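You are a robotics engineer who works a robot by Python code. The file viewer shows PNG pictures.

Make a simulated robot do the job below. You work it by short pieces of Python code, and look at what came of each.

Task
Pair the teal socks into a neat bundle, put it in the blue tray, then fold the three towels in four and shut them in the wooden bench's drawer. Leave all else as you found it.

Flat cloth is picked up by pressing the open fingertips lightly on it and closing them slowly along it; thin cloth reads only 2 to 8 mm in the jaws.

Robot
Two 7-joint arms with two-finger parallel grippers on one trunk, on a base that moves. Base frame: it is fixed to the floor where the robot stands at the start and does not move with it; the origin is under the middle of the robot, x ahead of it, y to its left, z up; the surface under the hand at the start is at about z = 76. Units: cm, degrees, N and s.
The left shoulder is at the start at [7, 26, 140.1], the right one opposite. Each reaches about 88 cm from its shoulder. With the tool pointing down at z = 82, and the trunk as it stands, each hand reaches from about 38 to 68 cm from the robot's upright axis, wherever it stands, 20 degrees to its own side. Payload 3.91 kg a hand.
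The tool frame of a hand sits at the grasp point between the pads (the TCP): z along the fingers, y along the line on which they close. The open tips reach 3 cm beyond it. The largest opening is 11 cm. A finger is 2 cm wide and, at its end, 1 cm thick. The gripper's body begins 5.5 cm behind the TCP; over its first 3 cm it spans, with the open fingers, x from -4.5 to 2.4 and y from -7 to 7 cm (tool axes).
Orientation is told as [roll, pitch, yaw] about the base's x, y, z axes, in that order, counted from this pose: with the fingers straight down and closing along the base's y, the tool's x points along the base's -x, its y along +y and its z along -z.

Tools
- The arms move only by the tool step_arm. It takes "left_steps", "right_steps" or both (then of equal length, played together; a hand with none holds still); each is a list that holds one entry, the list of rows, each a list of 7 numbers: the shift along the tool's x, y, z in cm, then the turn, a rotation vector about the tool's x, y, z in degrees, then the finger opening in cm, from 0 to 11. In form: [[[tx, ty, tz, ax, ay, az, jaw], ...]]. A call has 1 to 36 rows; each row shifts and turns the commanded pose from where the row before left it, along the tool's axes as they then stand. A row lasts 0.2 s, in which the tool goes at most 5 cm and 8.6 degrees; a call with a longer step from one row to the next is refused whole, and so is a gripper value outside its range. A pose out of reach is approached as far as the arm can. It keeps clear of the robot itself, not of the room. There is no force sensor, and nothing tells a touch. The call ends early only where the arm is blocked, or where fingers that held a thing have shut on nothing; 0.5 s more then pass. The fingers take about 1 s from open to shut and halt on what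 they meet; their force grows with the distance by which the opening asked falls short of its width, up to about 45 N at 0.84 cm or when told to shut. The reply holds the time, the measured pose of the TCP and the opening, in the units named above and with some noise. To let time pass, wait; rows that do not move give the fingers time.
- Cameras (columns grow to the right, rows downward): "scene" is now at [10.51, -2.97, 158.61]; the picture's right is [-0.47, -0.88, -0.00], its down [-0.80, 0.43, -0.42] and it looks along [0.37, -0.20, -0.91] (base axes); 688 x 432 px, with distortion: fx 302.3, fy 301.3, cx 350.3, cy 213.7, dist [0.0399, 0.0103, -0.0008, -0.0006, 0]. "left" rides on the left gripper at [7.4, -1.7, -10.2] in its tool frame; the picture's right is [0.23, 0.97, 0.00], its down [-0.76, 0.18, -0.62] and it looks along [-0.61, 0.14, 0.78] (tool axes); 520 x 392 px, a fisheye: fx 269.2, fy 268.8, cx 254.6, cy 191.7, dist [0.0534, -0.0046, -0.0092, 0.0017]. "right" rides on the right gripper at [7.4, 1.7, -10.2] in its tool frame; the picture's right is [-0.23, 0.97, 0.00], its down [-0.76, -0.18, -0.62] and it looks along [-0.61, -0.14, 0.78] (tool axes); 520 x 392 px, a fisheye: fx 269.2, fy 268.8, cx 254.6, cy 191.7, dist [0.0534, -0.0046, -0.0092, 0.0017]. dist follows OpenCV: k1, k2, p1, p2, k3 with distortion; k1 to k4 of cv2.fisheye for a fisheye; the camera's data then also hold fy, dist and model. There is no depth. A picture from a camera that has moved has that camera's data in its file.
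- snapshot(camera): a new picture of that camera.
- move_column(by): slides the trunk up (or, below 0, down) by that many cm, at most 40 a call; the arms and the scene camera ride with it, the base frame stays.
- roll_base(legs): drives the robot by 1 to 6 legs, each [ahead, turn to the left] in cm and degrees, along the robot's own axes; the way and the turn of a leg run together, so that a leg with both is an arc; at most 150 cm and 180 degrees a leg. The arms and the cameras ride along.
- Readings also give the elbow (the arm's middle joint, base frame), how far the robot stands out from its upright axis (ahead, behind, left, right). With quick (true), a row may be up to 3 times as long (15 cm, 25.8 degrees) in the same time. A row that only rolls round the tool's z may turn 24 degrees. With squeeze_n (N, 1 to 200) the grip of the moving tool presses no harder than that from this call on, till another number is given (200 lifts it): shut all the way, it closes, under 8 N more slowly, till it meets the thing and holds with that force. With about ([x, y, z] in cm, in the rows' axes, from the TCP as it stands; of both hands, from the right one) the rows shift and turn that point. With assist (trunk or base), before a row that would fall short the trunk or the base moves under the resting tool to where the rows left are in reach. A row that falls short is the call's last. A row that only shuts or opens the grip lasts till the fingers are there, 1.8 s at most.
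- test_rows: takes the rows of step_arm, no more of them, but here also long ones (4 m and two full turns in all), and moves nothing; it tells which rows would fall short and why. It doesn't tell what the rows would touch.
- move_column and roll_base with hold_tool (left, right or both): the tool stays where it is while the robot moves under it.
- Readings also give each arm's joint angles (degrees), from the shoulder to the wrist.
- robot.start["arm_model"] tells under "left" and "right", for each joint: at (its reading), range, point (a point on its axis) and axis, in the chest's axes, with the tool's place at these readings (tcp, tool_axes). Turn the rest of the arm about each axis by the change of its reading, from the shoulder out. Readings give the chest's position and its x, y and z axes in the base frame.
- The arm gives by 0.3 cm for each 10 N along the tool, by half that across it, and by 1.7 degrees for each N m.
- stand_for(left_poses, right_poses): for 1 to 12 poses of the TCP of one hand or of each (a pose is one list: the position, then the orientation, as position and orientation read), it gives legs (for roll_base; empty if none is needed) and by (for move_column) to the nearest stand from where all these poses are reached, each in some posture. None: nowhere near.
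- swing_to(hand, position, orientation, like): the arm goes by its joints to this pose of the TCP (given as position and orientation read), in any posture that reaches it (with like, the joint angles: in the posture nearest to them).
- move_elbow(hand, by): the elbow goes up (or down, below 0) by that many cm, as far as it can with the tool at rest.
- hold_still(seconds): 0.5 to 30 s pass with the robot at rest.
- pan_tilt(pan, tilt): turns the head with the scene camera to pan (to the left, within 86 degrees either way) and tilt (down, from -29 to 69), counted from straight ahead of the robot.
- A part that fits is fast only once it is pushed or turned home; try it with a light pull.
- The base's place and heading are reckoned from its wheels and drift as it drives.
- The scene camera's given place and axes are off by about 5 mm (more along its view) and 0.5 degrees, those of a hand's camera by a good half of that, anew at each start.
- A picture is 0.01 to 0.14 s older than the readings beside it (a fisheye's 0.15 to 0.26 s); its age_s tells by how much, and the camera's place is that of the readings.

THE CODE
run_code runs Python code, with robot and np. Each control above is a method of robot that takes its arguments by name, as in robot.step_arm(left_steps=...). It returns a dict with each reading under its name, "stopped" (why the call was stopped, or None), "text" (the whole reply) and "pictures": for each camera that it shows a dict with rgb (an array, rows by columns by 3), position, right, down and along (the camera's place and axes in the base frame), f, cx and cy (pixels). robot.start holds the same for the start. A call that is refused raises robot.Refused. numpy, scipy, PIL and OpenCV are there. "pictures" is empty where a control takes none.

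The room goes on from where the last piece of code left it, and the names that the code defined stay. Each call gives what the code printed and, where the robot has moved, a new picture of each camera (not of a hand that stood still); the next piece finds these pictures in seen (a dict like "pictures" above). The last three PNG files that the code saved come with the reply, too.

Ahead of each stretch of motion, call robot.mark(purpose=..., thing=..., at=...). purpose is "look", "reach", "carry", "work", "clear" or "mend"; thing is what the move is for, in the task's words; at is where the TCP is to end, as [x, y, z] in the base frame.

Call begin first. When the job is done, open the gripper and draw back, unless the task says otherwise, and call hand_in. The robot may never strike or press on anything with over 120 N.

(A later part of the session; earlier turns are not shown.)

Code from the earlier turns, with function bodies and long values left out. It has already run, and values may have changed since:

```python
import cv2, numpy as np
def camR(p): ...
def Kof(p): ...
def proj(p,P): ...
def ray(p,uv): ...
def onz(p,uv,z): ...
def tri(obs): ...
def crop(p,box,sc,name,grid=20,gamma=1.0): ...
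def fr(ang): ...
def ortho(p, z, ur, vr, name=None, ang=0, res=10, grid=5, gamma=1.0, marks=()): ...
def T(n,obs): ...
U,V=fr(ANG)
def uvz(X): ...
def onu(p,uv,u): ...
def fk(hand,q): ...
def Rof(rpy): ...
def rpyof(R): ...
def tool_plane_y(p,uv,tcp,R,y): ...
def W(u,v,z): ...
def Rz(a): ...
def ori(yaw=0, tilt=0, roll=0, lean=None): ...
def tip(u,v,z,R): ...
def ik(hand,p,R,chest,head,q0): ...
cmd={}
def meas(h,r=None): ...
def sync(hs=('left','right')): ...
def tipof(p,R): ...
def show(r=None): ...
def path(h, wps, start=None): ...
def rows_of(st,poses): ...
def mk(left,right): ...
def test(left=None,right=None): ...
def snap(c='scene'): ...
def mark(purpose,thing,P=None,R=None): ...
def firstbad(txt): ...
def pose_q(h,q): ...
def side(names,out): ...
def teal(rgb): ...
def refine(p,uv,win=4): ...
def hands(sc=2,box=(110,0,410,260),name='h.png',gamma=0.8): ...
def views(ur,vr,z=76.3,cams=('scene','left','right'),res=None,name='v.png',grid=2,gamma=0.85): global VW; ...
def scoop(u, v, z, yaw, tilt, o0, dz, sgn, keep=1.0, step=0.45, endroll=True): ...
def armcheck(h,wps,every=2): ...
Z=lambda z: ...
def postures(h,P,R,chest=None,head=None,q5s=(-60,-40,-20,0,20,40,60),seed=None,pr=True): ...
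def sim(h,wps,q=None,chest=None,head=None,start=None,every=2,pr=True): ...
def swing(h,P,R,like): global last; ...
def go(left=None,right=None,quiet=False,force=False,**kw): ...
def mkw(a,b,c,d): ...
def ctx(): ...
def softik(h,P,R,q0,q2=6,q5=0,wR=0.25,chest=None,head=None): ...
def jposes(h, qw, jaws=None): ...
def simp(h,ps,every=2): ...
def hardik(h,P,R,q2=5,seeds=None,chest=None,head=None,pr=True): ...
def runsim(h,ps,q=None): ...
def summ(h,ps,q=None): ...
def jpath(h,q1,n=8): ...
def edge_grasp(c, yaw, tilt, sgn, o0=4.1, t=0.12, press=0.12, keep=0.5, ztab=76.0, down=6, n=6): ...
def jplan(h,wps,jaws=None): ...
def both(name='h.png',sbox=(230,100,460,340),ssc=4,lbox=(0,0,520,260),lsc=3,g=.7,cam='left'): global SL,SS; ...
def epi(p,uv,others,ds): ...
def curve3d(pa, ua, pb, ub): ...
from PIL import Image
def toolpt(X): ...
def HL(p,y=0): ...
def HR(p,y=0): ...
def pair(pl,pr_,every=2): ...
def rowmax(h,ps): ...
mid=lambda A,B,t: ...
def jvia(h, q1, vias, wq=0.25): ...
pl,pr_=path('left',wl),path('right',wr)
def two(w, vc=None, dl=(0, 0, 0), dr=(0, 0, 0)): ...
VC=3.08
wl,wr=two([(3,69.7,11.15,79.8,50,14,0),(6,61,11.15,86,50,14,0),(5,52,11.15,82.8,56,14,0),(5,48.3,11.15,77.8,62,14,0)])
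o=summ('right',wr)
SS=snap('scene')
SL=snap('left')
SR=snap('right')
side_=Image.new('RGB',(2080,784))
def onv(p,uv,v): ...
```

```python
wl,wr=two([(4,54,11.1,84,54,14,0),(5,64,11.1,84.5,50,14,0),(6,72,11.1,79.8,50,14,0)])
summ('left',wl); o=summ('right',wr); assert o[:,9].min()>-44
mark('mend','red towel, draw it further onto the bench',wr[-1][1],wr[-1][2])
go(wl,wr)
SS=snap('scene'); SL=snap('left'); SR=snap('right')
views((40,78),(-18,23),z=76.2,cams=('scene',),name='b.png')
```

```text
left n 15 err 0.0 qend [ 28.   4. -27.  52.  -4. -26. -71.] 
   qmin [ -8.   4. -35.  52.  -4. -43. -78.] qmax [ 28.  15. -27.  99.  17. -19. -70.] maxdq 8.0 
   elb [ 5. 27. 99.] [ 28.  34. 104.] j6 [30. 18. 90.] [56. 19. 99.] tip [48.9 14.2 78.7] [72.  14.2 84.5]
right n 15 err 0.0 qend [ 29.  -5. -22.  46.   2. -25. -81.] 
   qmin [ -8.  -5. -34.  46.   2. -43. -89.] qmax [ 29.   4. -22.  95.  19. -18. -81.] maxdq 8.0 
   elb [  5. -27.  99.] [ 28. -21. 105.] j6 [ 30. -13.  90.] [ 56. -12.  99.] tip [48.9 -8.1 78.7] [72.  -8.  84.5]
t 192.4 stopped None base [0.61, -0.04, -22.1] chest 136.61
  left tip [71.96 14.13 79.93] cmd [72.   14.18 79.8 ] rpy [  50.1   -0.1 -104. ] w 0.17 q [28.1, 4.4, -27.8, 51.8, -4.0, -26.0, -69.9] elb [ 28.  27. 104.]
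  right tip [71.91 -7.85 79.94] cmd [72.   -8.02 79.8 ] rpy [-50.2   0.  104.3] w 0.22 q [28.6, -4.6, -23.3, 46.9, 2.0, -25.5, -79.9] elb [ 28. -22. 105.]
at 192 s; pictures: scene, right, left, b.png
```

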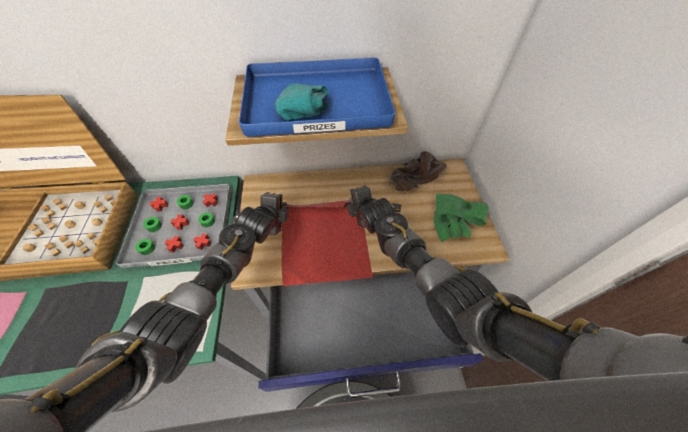

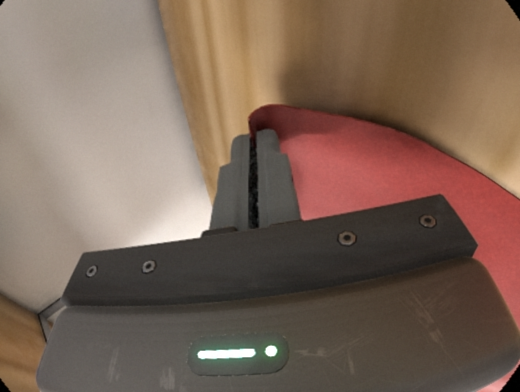

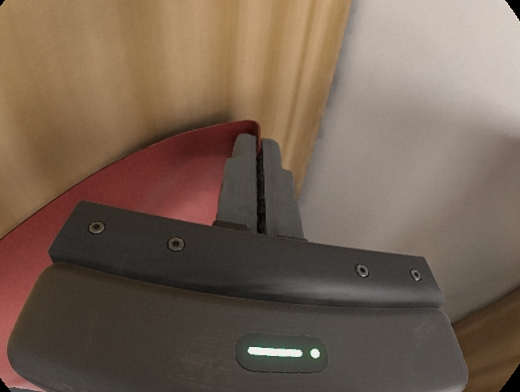

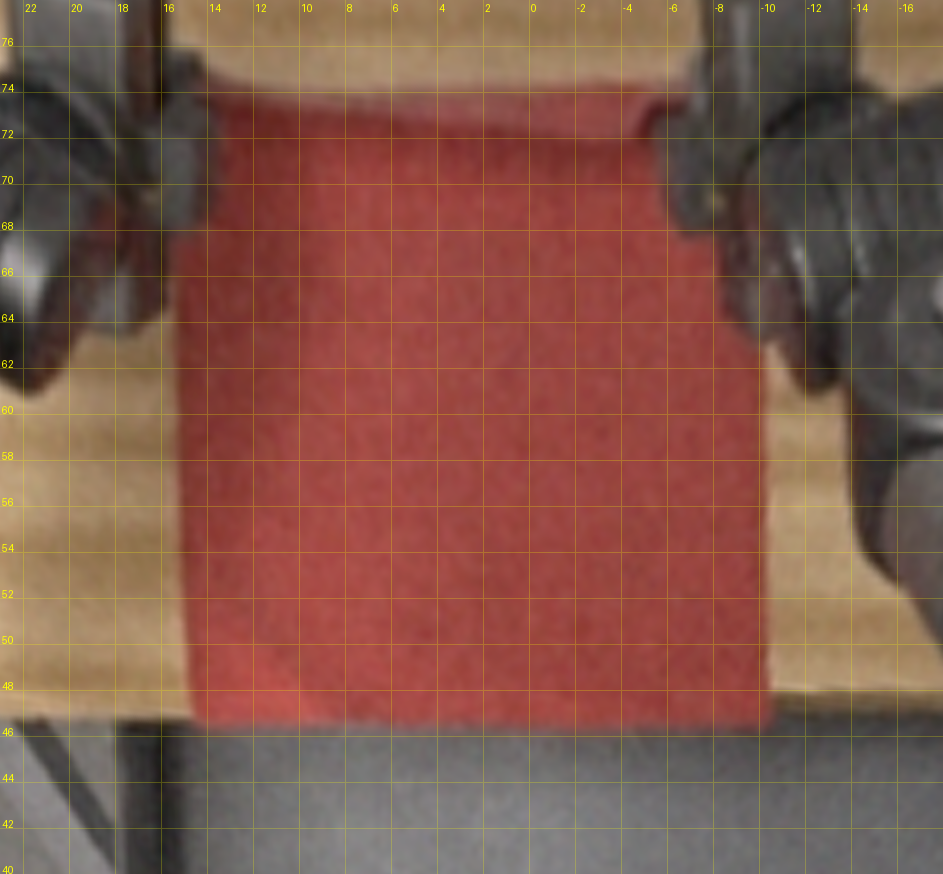

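```python
wl,wr=two([(6,63,11.1,87.5,50,14,0),(5,54,11.1,84.5,56,14,0),(5,48.2,11.1,77.9,64,14,0)])
summ('left',wl); o=summ('right',wr); assert o[:,9].min()>-44
mark('work','red towel, first fold',wr[-1][1],wr[-1][2])
go(wl,wr)
SS=snap('scene'); SL=snap('left'); SR=snap('right')
views((40,68),(-16,21),z=76.5,cams=('scene',),name='c.png')
crop(SL,(155,50,335,190),6,'a.png',grid=10,gamma=0.7); crop(SR,(190,25,370,165),6,'b.png',grid=10,gamma=0.7)
```

```text
left n 16 err 0.0 qend [ -9.  14. -36.  87.  19. -12. -78.] 
   qmin [ -9.   5. -36.  55.  -4. -49. -78.] qmax [ 27.  15. -27.  99.  19. -12. -68.] maxdq 9.0 
   elb [ 4. 28. 99.] [ 27.  34. 104.] j6 [29. 18. 88.] [ 55.  19. 102.] tip [48.2 14.2 77.9] [71.6 14.2 87.5]
right n 16 err 0.0 qend [ -8.   5. -36.  84.  20. -11. -85.] 
   qmin [ -8.  -4. -36.  49.   2. -49. -87.] qmax [ 28.   5. -23.  95.  20. -11. -80.] maxdq 9.0 
   elb [  4. -28.  99.] [ 27. -22. 105.] j6 [ 29. -13.  88.] [ 55. -12. 102.] tip [48.2 -8.  77.9] [71.6 -8.  87.5]
t 196.1 stopped None base [0.61, -0.04, -22.1] chest 136.62
  left tip [48.16 14.19 77.92] cmd [48.2  14.18 77.9 ] rpy [  64.1   -0.2 -104.1] w 0.17 q [-8.5, 14.1, -36.3, 87.4, 18.8, -11.4, -77.0] elb [  5.  33. 100.]
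  right tip [48.12 -7.82 78.01] cmd [48.2  -8.02 77.9 ] rpy [-63.9  -0.4 104.4] w 0.22 q [-8.9, 4.6, -34.7, 84.6, 19.3, -11.2, -85.4] elb [  4. -27.  99.]
at 196 s; pictures: scene, right, left, c.png, a.png, b.png
```

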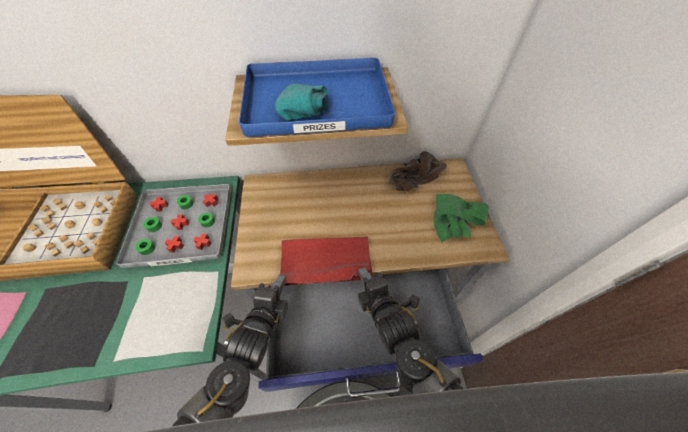

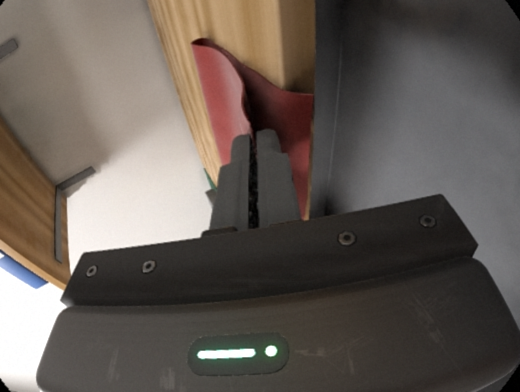

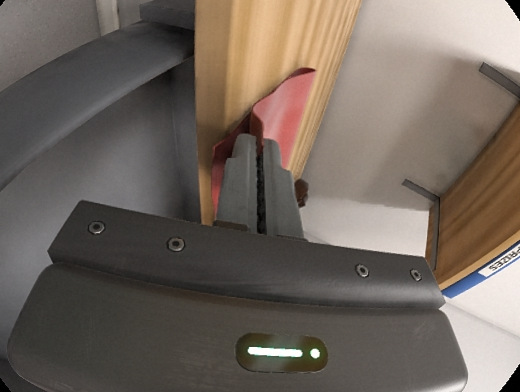

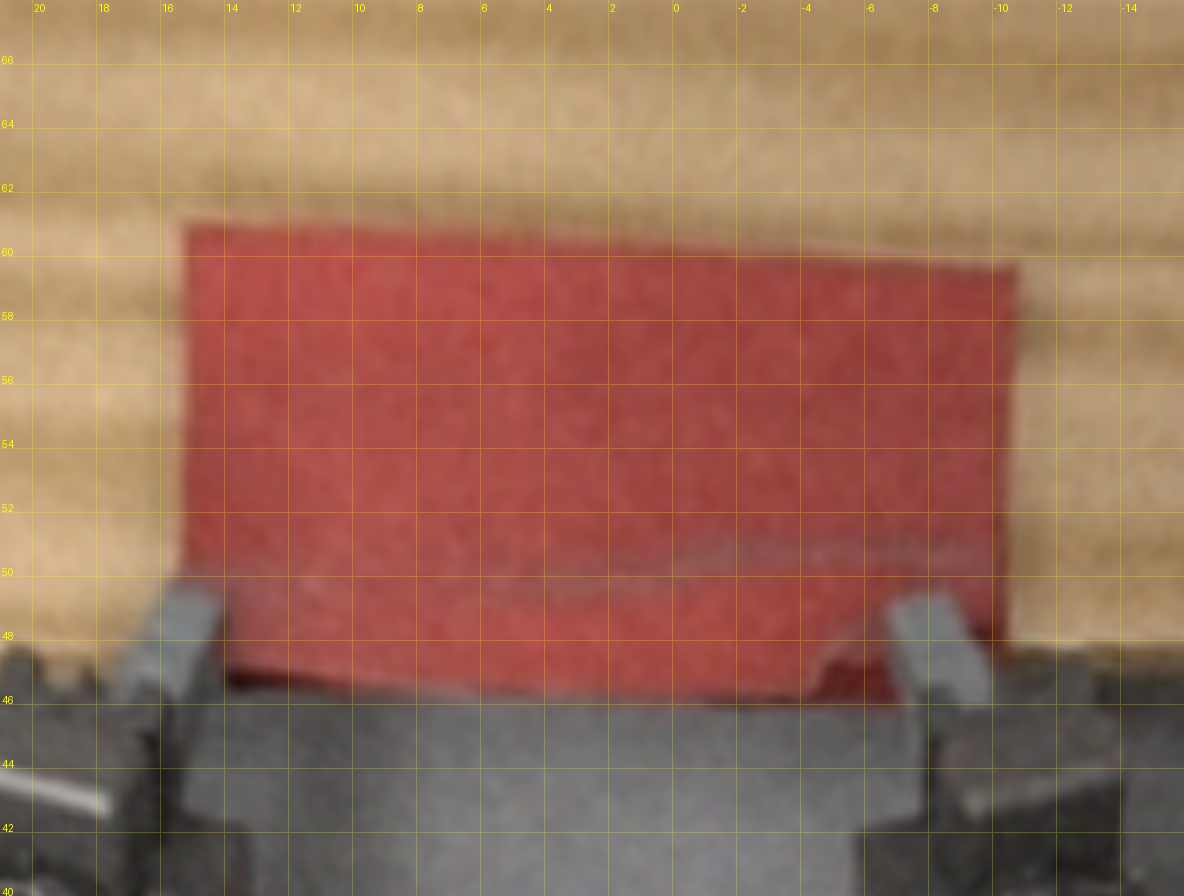

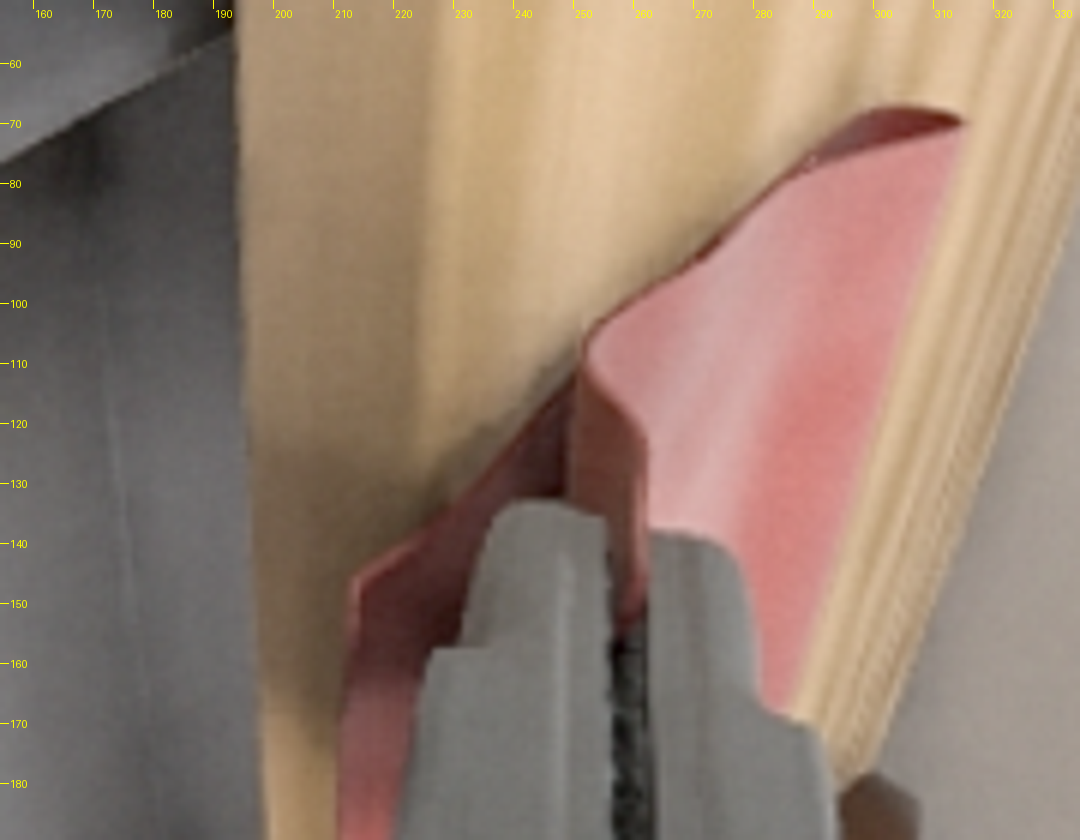

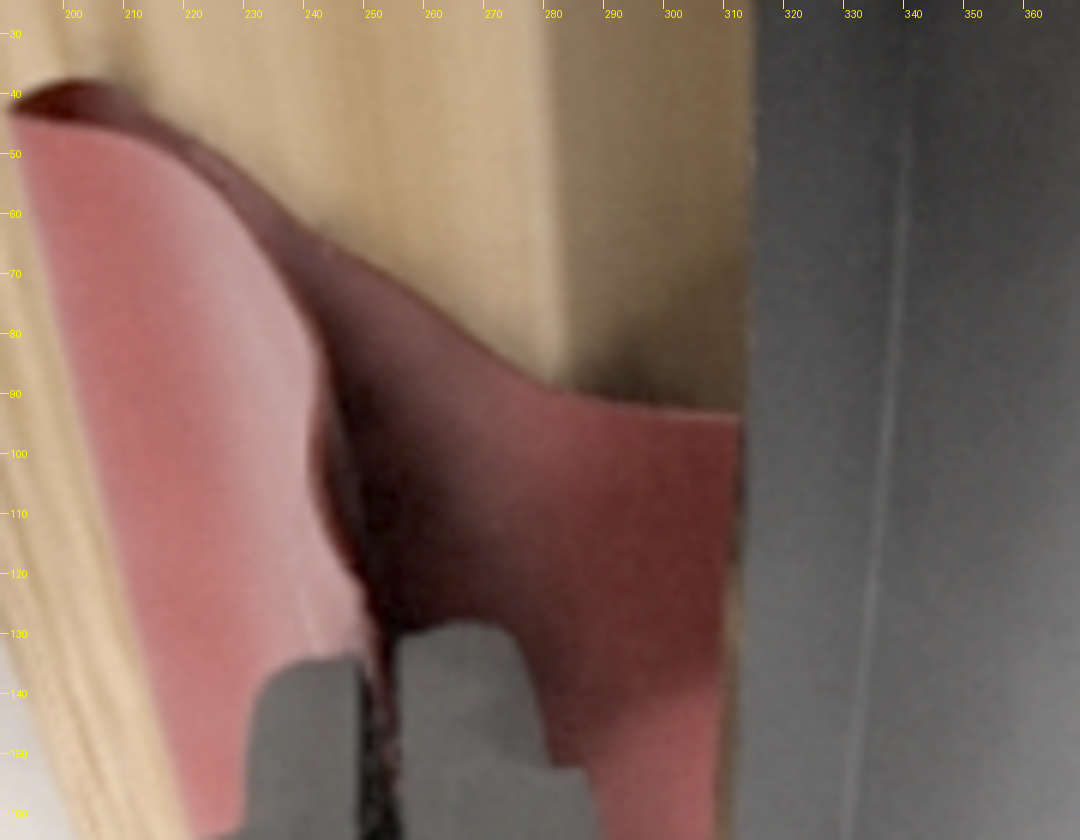

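```python
def rel(h,o=2.4):
    # open with the lower finger at rest; returns tip after opening, and the back direction
    p,R,j=cmd[h]; P=tipof(p,R); y=uvz(R[:,1]); y=y if y[2]>0 else -y; z=uvz(R[:,2]); return P+y*(o-0.3)/2,z
PL,zl=rel('left'); PR,zr=rel('right')
hz=lambda z:np.array([z[0],z[1],0])/np.hypot(z[0],z[1])
for tl in (0,10):
  wl=[(3,PL,None,2.4),(3,PL-3.5*hz(zl)+Z(0.8),None,2.4),(6,(44.5,9,86),mid(cmd['left'][1],ori(0,tl,0),0.35),3),(11,(53.2,-9.5,82),ori(0,tl,0),4.1)]
  wr=[(3,PR,None,2.4),(3,PR-3.5*hz(zr)+Z(0.8),None,2.4),(5,(40,-10,82),None,3)]
  o=summ('left',wl); summ('right',wr); print(rowmax('left',path('left',wl)))
  w2=[(6,(53.2,-9.5,76),ori(0,tl,0),4.1),(8,(53.2,0,85),ori(0,tl,-20),0),(8,(53.2,14,78),ori(0,tl,-50),0)]
  sim('left',w2,q=o[-1,:7],start=path('left',wl)[-1],every=3)
```

```text
left n 23 err 1.86 qend [ 43. -21. -33.  33. -40. -76.  77.] 
   qmin [ -16.  -21.  -58.   33.  -40.  -87. -102.] qmax [ 43.  16. -31. 108.  82. -12.  77.] maxdq 32.0 
   elb [ -0.  10. 100.] [ 33.  35. 113.] j6 [ 26. -10.  88.] [ 53.  20. 105.] tip [44.5 -9.5 78.1] [53.2 14.9 86. ]
right n 11 err 0.0 qend [-21.  10. -36. 102.  24. -14. -90.] 
   qmin [-21.   4. -36.  84.  20. -14. -90.] qmax [ -9.  10. -35. 102.  24. -11. -86.] maxdq 3.0 
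   elb [ -4. -31.  99.] [  4. -27. 101.] j6 [ 21. -15.  88.] [ 29. -13.  92.] tip [ 40.  -10.   78.1] [48.6 -7.9 82. ]
(np.float64(2.68), np.float64(8.06))
  3 tip [53.2 -9.5 79. ] [ 42. -21. -35.  30. -32. -72.  70.] 0.73 elb [ 33.  11. 112.] j5 [ 50.  -2. 104.] j6 [ 53.  -9. 101.]
  6 tip [53.2 -9.5 76. ] [ 40. -21. -37.  27. -26. -67.  65.] 1.63 elb [ 32.  11. 112.] j5 [ 49.  -2. 101.] j6 [52. -8. 99.]
  9 tip [53.2 -7.5 78.8] [ 37. -17. -29.  38. -35. -72.  67.] 0.0 elb [ 31.  13. 110.] j5 [ 50.   2. 102.] j6 [ 53.  -5. 101.]
  12 tip [53.2 -3.1 83.6] [ 29. -16.  -6.  60. -56. -86.  69.] 0.0 elb [ 28.  15. 106.] j5 [ 50.   9. 104.] j6 [ 53.   2. 105.]
  15 tip [53.2  1.7 84.7] [ 27. -19.  20.  65. -71. -92.  62.] 0.0 elb [ 27.  14. 106.] j5 [ 50.  17. 102.] j6 [ 53.  11. 105.]
  18 tip [53.2  8.4 81.5] [ 30. -12.  40.  54. -81. -86.  53.] 0.0 elb [ 28.  20. 105.] j5 [49. 27. 96.] j6 [53. 22. 99.]
  21 tip [53.2 13.6 78.3] [ 32.  -1.  45.  32. -73. -74.  34.] 0.0 elb [ 30.  28. 106.] j5 [47. 34. 91.] j6 [53. 30. 93.]
  22 tip [53.2 14.  78. ] [ 33.   1.  46.  27. -70. -73.  30.] 0.0 elb [ 30.  29. 106.] j5 [47. 35. 91.] j6 [53. 31. 92.]
left n 23 err 0.16 qend [ 28. -21. -41.  54.  17. -81.  29.] 
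   qmin [-16. -21. -53.  54.  17. -81. -94.] qmax [ 28.  16. -32. 108.  82. -12.  29.] maxdq 19.0 
   elb [ -0.  10. 100.] [ 26.  35. 107.] j6 [ 26. -10.  88.] [ 49.  20. 104.] tip [44.5 -9.5 78.1] [53.2 14.9 86. ]
right n 11 err 0.0 qend [-21.  10. -36. 102.  24. -14. -90.] 
   qmin [-21.   4. -36.  84.  20. -14. -90.] qmax [ -9.  10. -35. 102.  24. -11. -86.] maxdq 3.0 
   elb [ -4. -31.  99.] [  4. -27. 101.] j6 [ 21. -15.  88.] [ 29. -13.  92.] tip [ 40.  -10.   78.1] [48.6 -7.9 82. ]
(np.float64(2.66), np.float64(7.74))
  3 tip [53.2 -9.5 79. ] [ 30. -21. -41.  47.   9. -75.  36.] 0.0 elb [ 27.  11. 108.] j5 [ 43.  -5. 102.] j6 [ 49.  -9. 101.]
  6 tip [53.2 -9.5 76. ] [ 33. -21. -42.  37.  -2. -68.  49.] 0.0 elb [ 28.  10. 109.] j5 [ 44.  -4. 100.] j6 [49. -9. 98.]
  9 tip [53.2 -7.5 78.8] [ 26. -15. -35.  57.  -8. -75.  46.] 0.0 elb [ 26.  14. 105.] j5 [ 44.   0. 101.] j6 [ 49.  -5. 100.]
  12 tip [53.2 -3.1 83.6] [ 18. -15. -17.  76. -19. -84.  38.] 0.0 elb [ 22.  16. 103.] j5 [ 44.   7. 103.] j6 [ 50.   2. 105.]
  15 tip [53.2  1.7 84.7] [ 15. -21.  10.  82. -38. -87.  30.] 0.0 elb [ 20.  13. 103.] j5 [ 43.  14. 102.] j6 [ 50.  11. 105.]
  18 tip [53.2  8.4 81.5] [ 24. -19.  44.  67. -73. -85.  34.] 0.0 elb [ 25.  16. 104.] j5 [44. 25. 96.] j6 [50. 22. 99.]
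  21 tip [53.2 13.6 78.3] [ 29.  -7.  55.  44. -75. -78.  24.] 0.0 elb [ 27.  24. 104.] j5 [44. 33. 91.] j6 [51. 30. 93.]
  22 tip [53.2 14.  78. ] [ 29.  -4.  56.  39. -73. -76.  21.] 0.0 elb [ 28.  26. 104.] j5 [44. 34. 90.] j6 [51. 31. 92.]
at 196 s; pictures: none, as the robot has not moved
```

```python
ch,hd=ctx()
for dz in (-6,-9):
  for tl in (0,8):
    print('=== dz',dz,'tilt',tl)
    wl=[(3,PL,None,2.4),(3,PL-3.5*hz(zl)+Z(0.8),None,2.4),(6,(45.5,9,86),mid(cmd['left'][1],ori(0,tl,0),0.35),3),(11,(53.2,-9.5,82-dz),ori(0,tl,0),4.1)]
    o=summ('left',wl); st=path('left',wl)[-1]; st=[st[0]+Z(dz),st[1],st[2]]
    w2=[(6,(53.2,-9.5,76),ori(0,tl,0),4.1),(8,(53.2,0,85),ori(0,tl,-20),0),(8,(53.2,14,78),ori(0,tl,-50),0)]
    sim('left',w2,q=o[-1,:7],start=st,every=4,chest=ch+Z(dz))
  print('right front grasp / drawer')
  for P,R in (((48,9,76.5),HR(60,0)),((48,9,76.5),HR(60,15)),((38,9,67),HR(25,0)),((38,9,67),HR(25,15))):
    hardik('right',P,R,q2=0,chest=ch+Z(dz),seeds=[[0,0,-36,90,20,-30,-85]])
  print('left front grasp / drawer')
  for P,R in (((48,9,76.5),HL(60,0)),((38,9,67),HL(25,0))):
    hardik('left',P,R,q2=10,chest=ch+Z(dz),seeds=[[0,0,-36,90,20,-30,-85]])
```

```text
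=== dz -6 tilt 0
left n 23 err 3.83 qend [ 31. -21. -31.  61.  -8. -97.  45.] 
   qmin [ -15.  -21.  -78.   58.   -8. -105. -103.] qmax [ 36.  16. -31. 107.  82. -12.  45.] maxdq 39.0 
   elb [ 0. 10. 99.] [ 30.  35. 109.] j6 [26. -9. 88.] [ 52.  20. 110.] tip [45.3 -9.5 78.1] [53.2 14.9 88. ]
  4 tip [53.2 -9.5 77.6] [ 45. -21. -33.  33. -48. -76.  85.] 0.06 elb [ 34.  11. 108.] j5 [ 53.  -2. 101.] j6 [ 53.  -9. 100.]
  8 tip [53.2 -8.5 77.4] [ 40. -19. -28.  41. -49. -79.  81.] 0.0 elb [ 33.  12. 105.] j5 [ 52.   0. 100.] j6 [53. -7. 99.]
  12 tip [53.2 -3.1 83.6] [ 35. -21.   7.  58. -82. -97.  88.] 0.9 elb [ 30.  13. 103.] j5 [ 53.   9. 101.] j6 [ 54.   2. 104.]
  16 tip [53.2  3.8 83.9] [ 34. -21.  34.  61. -82. -99.  64.] 3.36 elb [ 30.  14. 102.] j5 [52. 19. 97.] j6 [ 56.  13. 101.]
  20 tip [53.2 12.3 79.1] [  40.  -21.   80.   61.  -75. -113.   23.] 0.26 elb [ 32.  15. 103.] j5 [47. 28. 90.] j6 [53. 28. 95.]
  22 tip [53.2 14.  78. ] [  41.  -17.   85.   56.  -70. -113.   16.] 0.0 elb [ 32.  18. 103.] j5 [46. 30. 89.] j6 [53. 31. 92.]
=== dz -6 tilt 8
left n 23 err 2.49 qend [ 31. -21. -44.  62.  27. -93.  20.] 
   qmin [ -15.  -21.  -81.   61.   19. -100.  -96.] qmax [ 35.  16. -32. 107.  82. -12.  20.] maxdq 41.0 
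   elb [ 0. 10. 99.] [ 29.  35. 108.] j6 [ 26. -10.  88.] [ 50.  20. 110.] tip [45.3 -9.5 78.1] [53.2 14.9 88. ]
  4 tip [53.2 -9.5 77.6] [ 29. -21. -40.  56.  14. -85.  30.] 0.0 elb [ 27.  11. 102.] j5 [43. -6. 99.] j6 [50. -9. 99.]
  8 tip [53.2 -8.5 77.4] [ 27. -19. -36.  61.   9. -85.  31.] 0.0 elb [ 26.  12. 100.] j5 [44. -3. 99.] j6 [50. -7. 99.]
  12 tip [53.2 -3.1 83.6] [ 19. -18. -19.  85.   4. -96.  19.] 0.0 elb [22. 13. 98.] j5 [ 43.   5. 102.] j6 [ 50.   2. 105.]
  16 tip [53.2  3.8 83.9] [  18.  -21.   -4.   90.   43. -101.  -35.] 0.01 elb [21. 12. 98.] j5 [ 44.   9. 103.] j6 [ 50.  14. 103.]
  20 tip [53.2 12.3 79.1] [  27.  -20.   29.   75.   57. -108.  -77.] 0.0 elb [ 27.  14. 100.] j5 [49. 21. 98.] j6 [51. 28. 95.]
  22 tip [53.2 14.  78. ] [  31.  -18.   39.   68.   54. -109.  -82.] 0.0 elb [ 28.  16. 101.] j5 [50. 24. 96.] j6 [51. 31. 92.]
right front grasp / drawer
   [  3. -19. -59.  62.  59. -19. -85.] elb [ 11. -11.  96.] j5 [21.  9. 89.] j6 [29.  9. 87.]
   [ -1. -11. -51.  76.  39. -21. -93.] elb [  9. -16.  94.] j5 [22.  2. 89.] j6 [30.  4. 87.]
   [ 23.  -5. -87.  70.  10. -75. -12.] elb [ 22. -20.  96.] j5 [26.  2. 88.] j6 [29.  9. 87.]
   [ 12.  -5. -74.  73.  28. -65. -57.] elb [ 16. -20.  94.] j5 [23.  1. 87.] j6 [29.  7. 87.]
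left front grasp / drawer
   [ -8.   1. -42.  93.  43. -24. -91.] elb [ 4. 25. 93.] j5 [21.  9. 88.] j6 [29.  9. 88.]
   [ -5.   6. -50.  92.  42. -61. -81.] elb [ 6. 28. 93.] j5 [21. 10. 87.] j6 [29.  9. 87.]
=== dz -9 tilt 0
left n 23 err 4.1 qend [  32.  -21.  -37.   66.   17. -103.   26.] 
   qmin [ -15.  -21.  -90.   59.   13. -110. -104.] qmax [ 41.  16. -31. 106.  82. -12.  27.] maxdq 63.0 
   elb [ 1. 10. 99.] [ 32.  35. 110.] j6 [26. -9. 88.] [ 52.  20. 113.] tip [45.3 -9.5 78.1] [53.2 14.9 91. ]
  4 tip [53.2 -9.5 77.6] [ 49. -21. -33.  33. -64. -76. 100.] 0.17 elb [ 36.  11. 107.] j5 [ 54.  -2. 101.] j6 [ 53.  -9. 100.]
  8 tip [53.2 -8.5 77.4] [ 45. -19. -27.  40. -65. -79.  97.] 0.0 elb [ 34.  12. 104.] j5 [ 54.   0. 100.] j6 [53. -7. 99.]
  12 tip [53.2 -3.1 83.6] [ 38. -21.   6.  55. -82. -97.  90.] 3.0 elb [ 32.  13. 102.] j5 [ 55.   9. 100.] j6 [ 55.   1. 103.]
  16 tip [53.2  3.8 83.9] [  38.  -21.   36.   57.  -82. -101.   65.] 5.35 elb [ 32.  14. 101.] j5 [54. 18. 96.] j6 [ 57.  13. 100.]
  20 tip [53.2 12.3 79.1] [  42.  -21.   78.   61.  -71. -113.   23.] 2.43 elb [ 32.  15. 101.] j5 [48. 28. 89.] j6 [55. 28. 93.]
  22 tip [53.2 14.  78. ] [  41.  -21.   78.   65.  -50. -113.    1.] 1.55 elb [ 32.  15. 100.] j5 [47. 29. 89.] j6 [54. 31. 91.]
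=== dz -9 tilt 8
left n 23 err 3.72 qend [ 33. -21. -48.  65.  40. -99.  12.] 
   qmin [ -15.  -21.  -88.   61.   19. -107.  -98.] qmax [ 40.  16. -32. 106.  82. -12.  12.] maxdq 50.0 
   elb [ 0. 10. 99.] [ 32.  35. 110.] j6 [ 26. -10.  88.] [ 50.  20. 113.] tip [45.3 -9.5 78.1] [53.2 14.9 91. ]
  4 tip [53.2 -9.5 77.6] [ 30. -21. -42.  61.  23. -91.  24.] 0.0 elb [27. 10. 99.] j5 [43. -6. 98.] j6 [50. -9. 99.]
  8 tip [53.2 -8.5 77.4] [ 27. -19. -38.  66.  17. -90.  25.] 0.0 elb [26. 12. 98.] j5 [43. -4. 98.] j6 [50. -7. 99.]
  12 tip [53.2 -3.1 83.6] [  21.  -17.  -24.   88.   14. -101.   13.] 0.0 elb [23. 14. 95.] j5 [ 43.   4. 102.] j6 [ 50.   2. 105.]
  16 tip [53.2  3.8 83.9] [  18.  -21.   -3.   95.   29. -105.  -22.] 0.0 elb [21. 12. 95.] j5 [ 44.  11. 102.] j6 [ 50.  14. 103.]
  20 tip [53.2 12.3 79.1] [  25.  -21.   26.   83.   48. -112.  -65.] 0.0 elb [25. 14. 96.] j5 [48. 21. 97.] j6 [51. 28. 95.]
  22 tip [53.2 14.  78. ] [  29.  -21.   39.   78.   39. -113.  -67.] 0.03 elb [27. 14. 97.] j5 [48. 24. 95.] j6 [51. 31. 92.]
right front grasp / drawer
   [  2. -19. -60.  70.  62. -22. -91.] elb [ 11. -11.  93.] j5 [21.  9. 89.] j6 [29.  9. 87.]
   [ -2. -11. -53.  83.  41. -25. -98.] elb [  8. -16.  91.] j5 [22.  2. 88.] j6 [30.  4. 87.]
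   [ 25.  -3. -87.  77.  -1. -80.  -3.] elb [ 24. -21.  94.] j5 [28.  1. 88.] j6 [29.  9. 87.]
   [ 19.  -1. -81.  81.  17. -74. -39.] elb [ 20. -23.  92.] j5 [26. -0. 87.] j6 [29.  7. 87.]
left front grasp / drawer
   [ -9.   1. -43. 100.  46. -28. -96.] elb [ 4. 25. 90.] j5 [21.  9. 88.] j6 [29.  9. 88.]
   [ -4.   6. -52.  98.  53. -65. -91.] elb [ 7. 27. 90.] j5 [21.  9. 87.] j6 [29.  9. 87.]
at 196 s; pictures: none, as the robot has not moved
```

```python
for tl in (25,35):
    print('=== tilt',tl)
    wl=[(3,PL,None,2.4),(3,PL-3.5*hz(zl)+Z(0.8),None,2.4),(6,(45,9,85),mid(cmd['left'][1],ori(0,tl,0),0.35),3),(11,(53.2,-9.5,82),ori(0,tl,0),4.1)]
    o=summ('left',wl); st=path('left',wl)[-1]; print(rowmax('left',path('left',wl)))
    w2=[(6,(53.2,-9.5,76.5),ori(0,tl,0),4.1),(8,(53.2,0,85),ori(0,tl,0,lean=(0,-20)),0),(8,(53.2,14,78),ori(0,tl,0,lean=(0,-50)),0),(4,(50,19,82),ori(0,tl,0,lean=(0,-55)),0),(8,(44,10,78),HL(60),0),(3,(48,9,76.5),HL(60),0),(10,(38,9,67),HL(25),0)]
    sim('left',w2,q=o[-1,:7],start=st,every=3)
```

```text
=== tilt 25
left n 23 err 0.0 qend [ 22. -21. -51.  59.  44. -67.  10.] 
   qmin [-16. -21. -52.  59.  19. -67. -80.] qmax [ 22.  16. -30. 106.  66. -12.  10.] maxdq 14.0 
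   elb [-0. 10. 99.] [ 22.  35. 105.] j6 [26. -9. 88.] [ 44.  20. 102.] tip [45.  -9.5 78.1] [53.2 14.9 85. ]
(np.float64(2.6), np.float64(7.31))
  3 tip [53.2 -9.5 79.2] [ 22. -21. -49.  54.  37. -63.  16.] 0.0 elb [ 22.  10. 105.] j5 [ 36.  -8. 100.] j6 [44. -9. 99.]
  6 tip [53.2 -9.5 76.5] [ 23. -21. -49.  47.  30. -58.  24.] 0.0 elb [ 23.  10. 106.] j5 [37. -7. 98.] j6 [44. -9. 96.]
  9 tip [53.2 -7.5 79.2] [ 18. -15. -45.  64.  28. -64.  21.] 0.0 elb [ 21.  14. 103.] j5 [37. -3. 99.] j6 [44. -5. 99.]
  12 tip [53.2 -3.1 83.7] [ 11. -12. -32.  85.  19. -70.  16.] 0.0 elb [ 17.  17. 101.] j5 [ 36.   4. 102.] j6 [ 44.   2. 103.]
  15 tip [53.2  1.5 84.7] [  4. -20.  -4.  93.  -3. -71.   9.] 0.0 elb [ 13.  13. 101.] j5 [ 36.  10. 102.] j6 [ 44.  10. 103.]
  18 tip [53.2  7.  81.5] [  9. -21.  27.  84. -51. -65.  30.] 0.0 elb [ 16.  14. 102.] j5 [37. 22. 96.] j6 [44. 19. 98.]
  21 tip [53.2 12.5 78.3] [ 15. -12.  42.  66. -70. -55.  36.] 0.0 elb [ 19.  20. 101.] j5 [37. 31. 90.] j6 [44. 27. 92.]
  24 tip [52.  17.2 80. ] [ 14.  -1.  38.  63. -82. -43.  51.] 0.0 elb [ 19.  27. 100.] j5 [37. 38. 91.] j6 [43. 33. 92.]
  27 tip [49.1 18.7 81.9] [  6.   6.  22.  79. -80. -33.  59.] 0.0 elb [ 15.  31. 100.] j5 [36. 40. 96.] j6 [40. 34. 95.]
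  30 tip [46.2 15.  80.5] [ -9.   6.  -8. 104. -27. -53.  -1.] 0.0 elb [ 5. 30. 99.] j5 [28. 26. 97.] j6 [34. 22. 98.]
  33 tip [44.2 10.8 78.6] [-12.   4. -41.  93.  39. -25. -78.] 0.0 elb [ 2. 26. 99.] j5 [19. 11. 93.] j6 [26. 11. 91.]
  36 tip [47.   9.2 77.1] [ -7.   1. -43.  82.  41. -16. -83.] 0.0 elb [ 5. 25. 99.] j5 [20.  9. 90.] j6 [28.  9. 88.]
  39 tip [47.   9.  74.7] [ -6.   0. -42.  79.  38. -21. -82.] 0.0 elb [ 6. 24. 99.] j5 [22.  9. 89.] j6 [29.  9. 87.]
  42 tip [43.  9. 71.] [ -8.  -0. -40.  80.  36. -32. -82.] 0.0 elb [ 5. 24. 99.] j5 [21. 10. 89.] j6 [28.  9. 87.]
  45 tip [39.   9.  67.8] [ -9.  -1. -38.  79.  32. -42. -82.] 0.0 elb [ 4. 24. 99.] j5 [21. 10. 89.] j6 [28.  9. 87.]
  47 tip [38.  9. 67.] [ -8.  -1. -36.  79.  31. -48. -82.] 0.0 elb [ 5. 23. 99.] j5 [21. 10. 89.] j6 [29.  9. 87.]
=== tilt 35
left n 23 err 0.0 qend [ 18. -21. -53.  60.  51. -55.   6.] 
   qmin [-17. -21. -53.  60.  19. -55. -79.] qmax [ 18.  16. -31. 105.  58. -12.   6.] maxdq 12.0 
   elb [ -1.  10. 100.] [ 20.  35. 104.] j6 [26. -9. 88.] [ 41.  20. 100.] tip [45.  -9.5 78.1] [53.2 14.9 85. ]
(np.float64(2.59), np.float64(7.08))
  3 tip [53.2 -9.5 79.2] [ 18. -21. -52.  54.  45. -51.  13.] 0.0 elb [ 20.  10. 104.] j5 [33. -8. 98.] j6 [41. -9. 97.]
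  6 tip [53.2 -9.5 76.5] [ 19. -21. -53.  47.  39. -47.  21.] 0.0 elb [ 21.  10. 105.] j5 [33. -8. 96.] j6 [41. -9. 95.]
  9 tip [53.2 -7.5 79.2] [ 15. -15. -50.  65.  37. -52.  18.] 0.0 elb [ 19.  14. 102.] j5 [33. -4. 97.] j6 [41. -6. 97.]
  12 tip [53.2 -3.1 83.7] [  8.  -8. -40.  86.  27. -59.  17.] 0.0 elb [ 15.  19. 100.] j5 [ 33.   3. 100.] j6 [ 41.   1. 101.]
  15 tip [53.2  1.5 84.7] [  1. -10. -18.  95.  -1. -58.  24.] 0.0 elb [ 11.  19. 100.] j5 [ 33.  11. 100.] j6 [ 41.   9. 101.]
  18 tip [53.2  7.  81.5] [  0.  -8.   4.  89. -36. -46.  41.] 0.0 elb [11. 21. 99.] j5 [34. 22. 96.] j6 [41. 17. 96.]
  21 tip [53.2 12.5 78.3] [  4.  -2.  14.  75. -53. -29.  49.] 0.0 elb [13. 26. 99.] j5 [35. 31. 91.] j6 [41. 26. 91.]
  24 tip [52.  17.2 80. ] [  4.   4.  19.  75. -63. -24.  56.] 0.0 elb [13. 29. 99.] j5 [34. 37. 92.] j6 [39. 32. 91.]
  27 tip [49.1 18.7 81.9] [ -1.   5.  19.  86. -66. -27.  55.] 0.0 elb [10. 30. 99.] j5 [32. 38. 95.] j6 [37. 32. 94.]
  30 tip [46.2 15.  80.5] [-13.   3.  -6. 104. -20. -46.  -9.] 0.0 elb [ 2. 28. 99.] j5 [25. 25. 96.] j6 [32. 22. 96.]
  33 tip [44.2 10.8 78.6] [-16.  -1. -32.  93.  32. -21. -82.] 0.0 elb [ -0.  24. 100.] j5 [18. 11. 93.] j6 [26. 11. 91.]
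  36 tip [47.   9.2 77.1] [-10.  -3. -35.  82.  35. -13. -88.] 0.0 elb [ 3. 22. 99.] j5 [20.  9. 90.] j6 [28.  9. 88.]
  39 tip [47.   9.  74.7] [ -9.  -4. -34.  80.  33. -18. -88.] 0.0 elb [ 4. 22. 99.] j5 [22.  9. 90.] j6 [29.  9. 87.]
  42 tip [43.  9. 71.] [-10.  -4. -32.  80.  32. -29. -89.] 0.0 elb [ 3. 22. 99.] j5 [21.  9. 90.] j6 [28.  9. 87.]
  45 tip [39.   9.  67.8] [-11.  -5. -30.  79.  31. -40. -90.] 0.0 elb [ 3. 21. 99.] j5 [21.  9. 89.] j6 [28.  9. 87.]
  47 tip [38.  9. 67.] [-10.  -6. -29.  79.  30. -45. -91.] 0.0 elb [ 4. 21. 99.] j5 [21.  9. 90.] j6 [29.  9. 87.]
at 196 s; pictures: none, as the robot has not moved
```

```python
tl=28
wl=[(3,PL,None,2.4),(3,PL-3.5*hz(zl)+Z(0.8),None,2.4),(6,(45,9,85),mid(cmd['left'][1],ori(0,tl,0),0.35),3),(11,(53.2,-9.6,81),ori(0,tl,0),4.1)]
wr=[(3,PR,None,2.4),(3,PR-3.5*hz(zr)+Z(0.8),None,2.4),(9,(43,-26,83),HR(55,20),3)]
summ('left',wl); o=summ('right',wr); assert o[:,9].min()>-44
test(wl,wr)
pl,pr_=path('left',wl),path('right',wr)
mark('clear','red towel, let go of the first fold',PL-3.5*hz(zl)+Z(0.8),cmd['left'][1])
go(pl[:6],pr_[:6],quiet=True)
SS=snap('scene'); views((40,68),(-16,21),z=76.5,cams=('scene',),name='c.png')
```

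```text
left n 23 err 0.0 qend [ 21. -21. -51.  57.  44. -62.  11.] 
   qmin [-16. -21. -52.  57.  19. -62. -79.] qmax [ 21.  16. -30. 105.  62. -12.  11.] maxdq 14.0 
   elb [ -0.  10. 100.] [ 22.  35. 105.] j6 [ 26. -10.  88.] [ 43.  20. 100.] tip [45.  -9.6 78.1] [53.2 14.9 85. ]
right n 15 err 0.0 qend [-18.  35. -25. 109.   1. -24. -64.] 
   qmin [-18.   4. -35.  84.   1. -24. -88.] qmax [ -9.  35. -25. 109.  21. -11. -64.] maxdq 4.0 
   elb [ -0. -47.  99.] [  4. -27. 106.] j6 [ 25. -32.  88.] [ 29. -13.  96.] tip [ 43.  -26.   78.1] [48.6 -7.9 83. ]
Traceback (most recent call last):
  File "code106", line 4, in <module>
    summ('left',wl); o=summ('right',wr); assert o[:,9].min()>-44
                                                ^^^^^^^^^^^^^^^^
AssertionError
at 196 s; pictures: none, as the robot has not moved
```

```python
wr=[(3,PR,None,2.4),(3,PR-3.5*hz(zr)+Z(0.8),None,2.4),(9,(42,-26,81),HR(55,0),3)]
o=summ('right',wr); assert o[:,9].min()>-44
test(wl,wr)
pl,pr_=path('left',wl),path('right',wr)
mark('clear','red towel, let go of the first fold',PL-3.5*hz(zl)+Z(0.8),cmd['left'][1])
go(pl[:6],pr_[:6],quiet=True)
SS=snap('scene'); views((40,68),(-16,21),z=76.5,cams=('scene',),name='c.png')
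SL=snap('left'); SR=snap('right')
crop(SL,(155,50,375,220),5,'a.png',grid=20,gamma=0.7); crop(SR,(150,25,370,195),5,'b.png',grid=20,gamma=0.7)
```

```text
right n 15 err 0.0 qend [-22.  18. -24. 107.  22. -28. -78.] 
   qmin [-22.   4. -35.  84.  20. -28. -88.] qmax [ -9.  18. -24. 107.  22. -11. -78.] maxdq 3.0 
   elb [ -4. -37.  99.] [  4. -27. 102.] j6 [ 24. -26.  88.] [ 29. -13.  94.] tip [ 42.  -26.   78.1] [48.6 -7.9 81. ]
left_steps 23 max step 2.62 7.24
right_steps 23 max step 2.7 2.3
every row is in reach
at 199 s; pictures: scene, right, left, c.png, a.png, b.png
```

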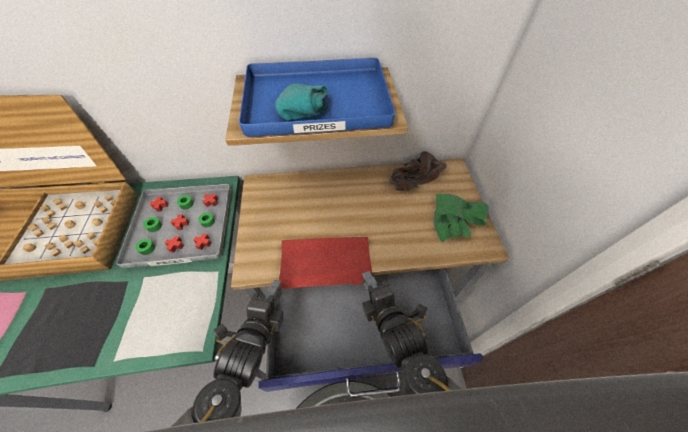

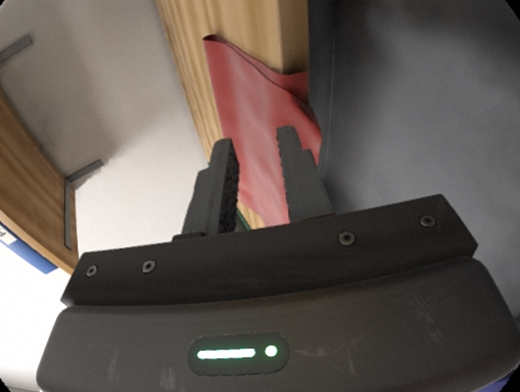

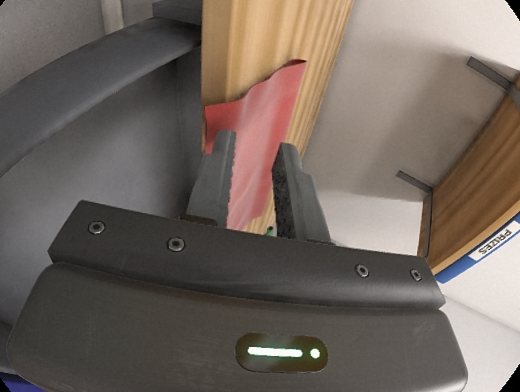

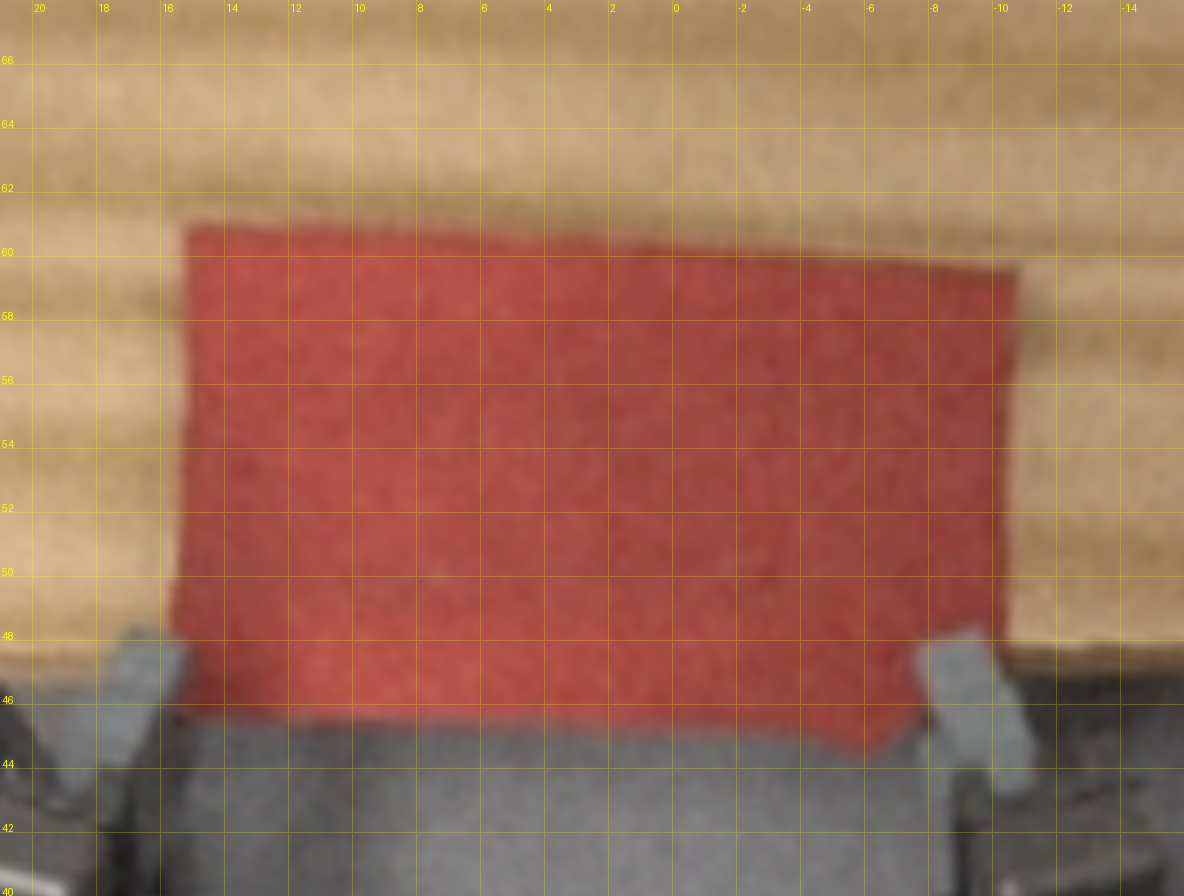

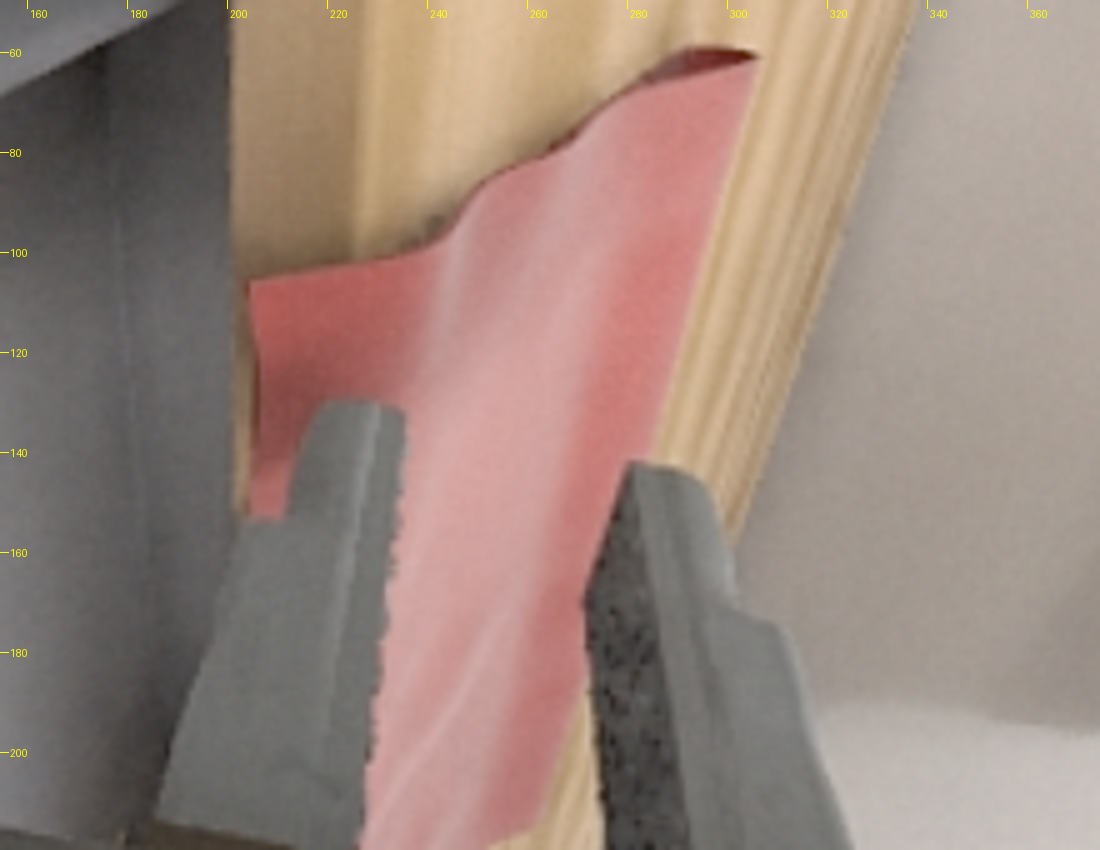

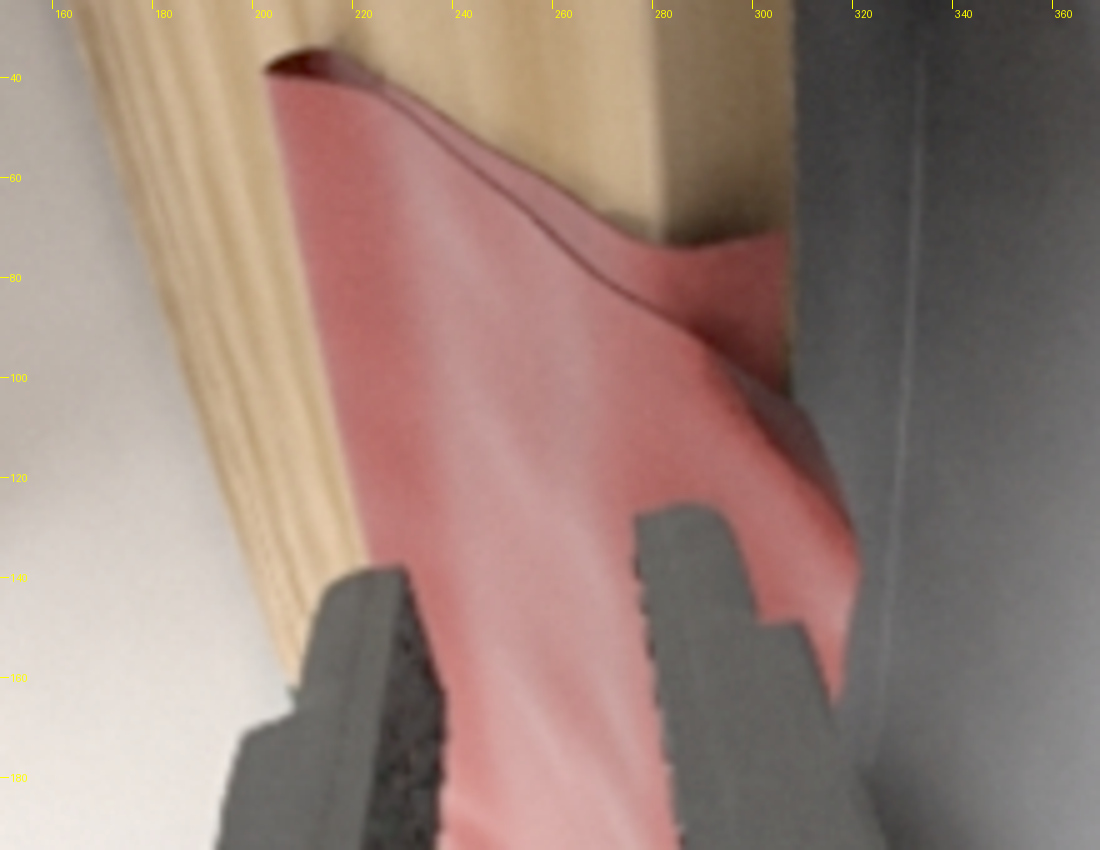

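```python
for z in (75.5,76.3,77):
    print(z,uvz(onz(SR,[(225,42),(268,79),(290,92),(311,107),(320,130),(321,140),(316,165),(306,71)],z))[:,:2].round(1).tolist())
crop(SR,(260,55,340,175),9,'a.png',grid=10,gamma=0.6)
crop(SS,(335,255,385,295),20,'b.png',grid=10,gamma=0.7)
```

```text
75.5 [[58.5, -10.3], [50.9, -9.3], [48.0, -9.6], [45.7, -9.6], [44.7, -8.4], [44.6, -7.8], [44.9, -5.2], [46.2, -11.8]]
76.3 [[56.3, -11.1], [49.3, -10.2], [46.7, -10.5], [44.7, -10.5], [43.8, -9.4], [43.7, -8.8], [44.0, -6.5], [45.1, -12.5]]
77 [[54.3, -11.8], [48.0, -11.0], [45.6, -11.2], [43.8, -11.2], [43.0, -10.3], [42.8, -9.7], [43.1, -7.6], [44.2, -13.1]]
at 199 s; pictures: a.png, b.png
```

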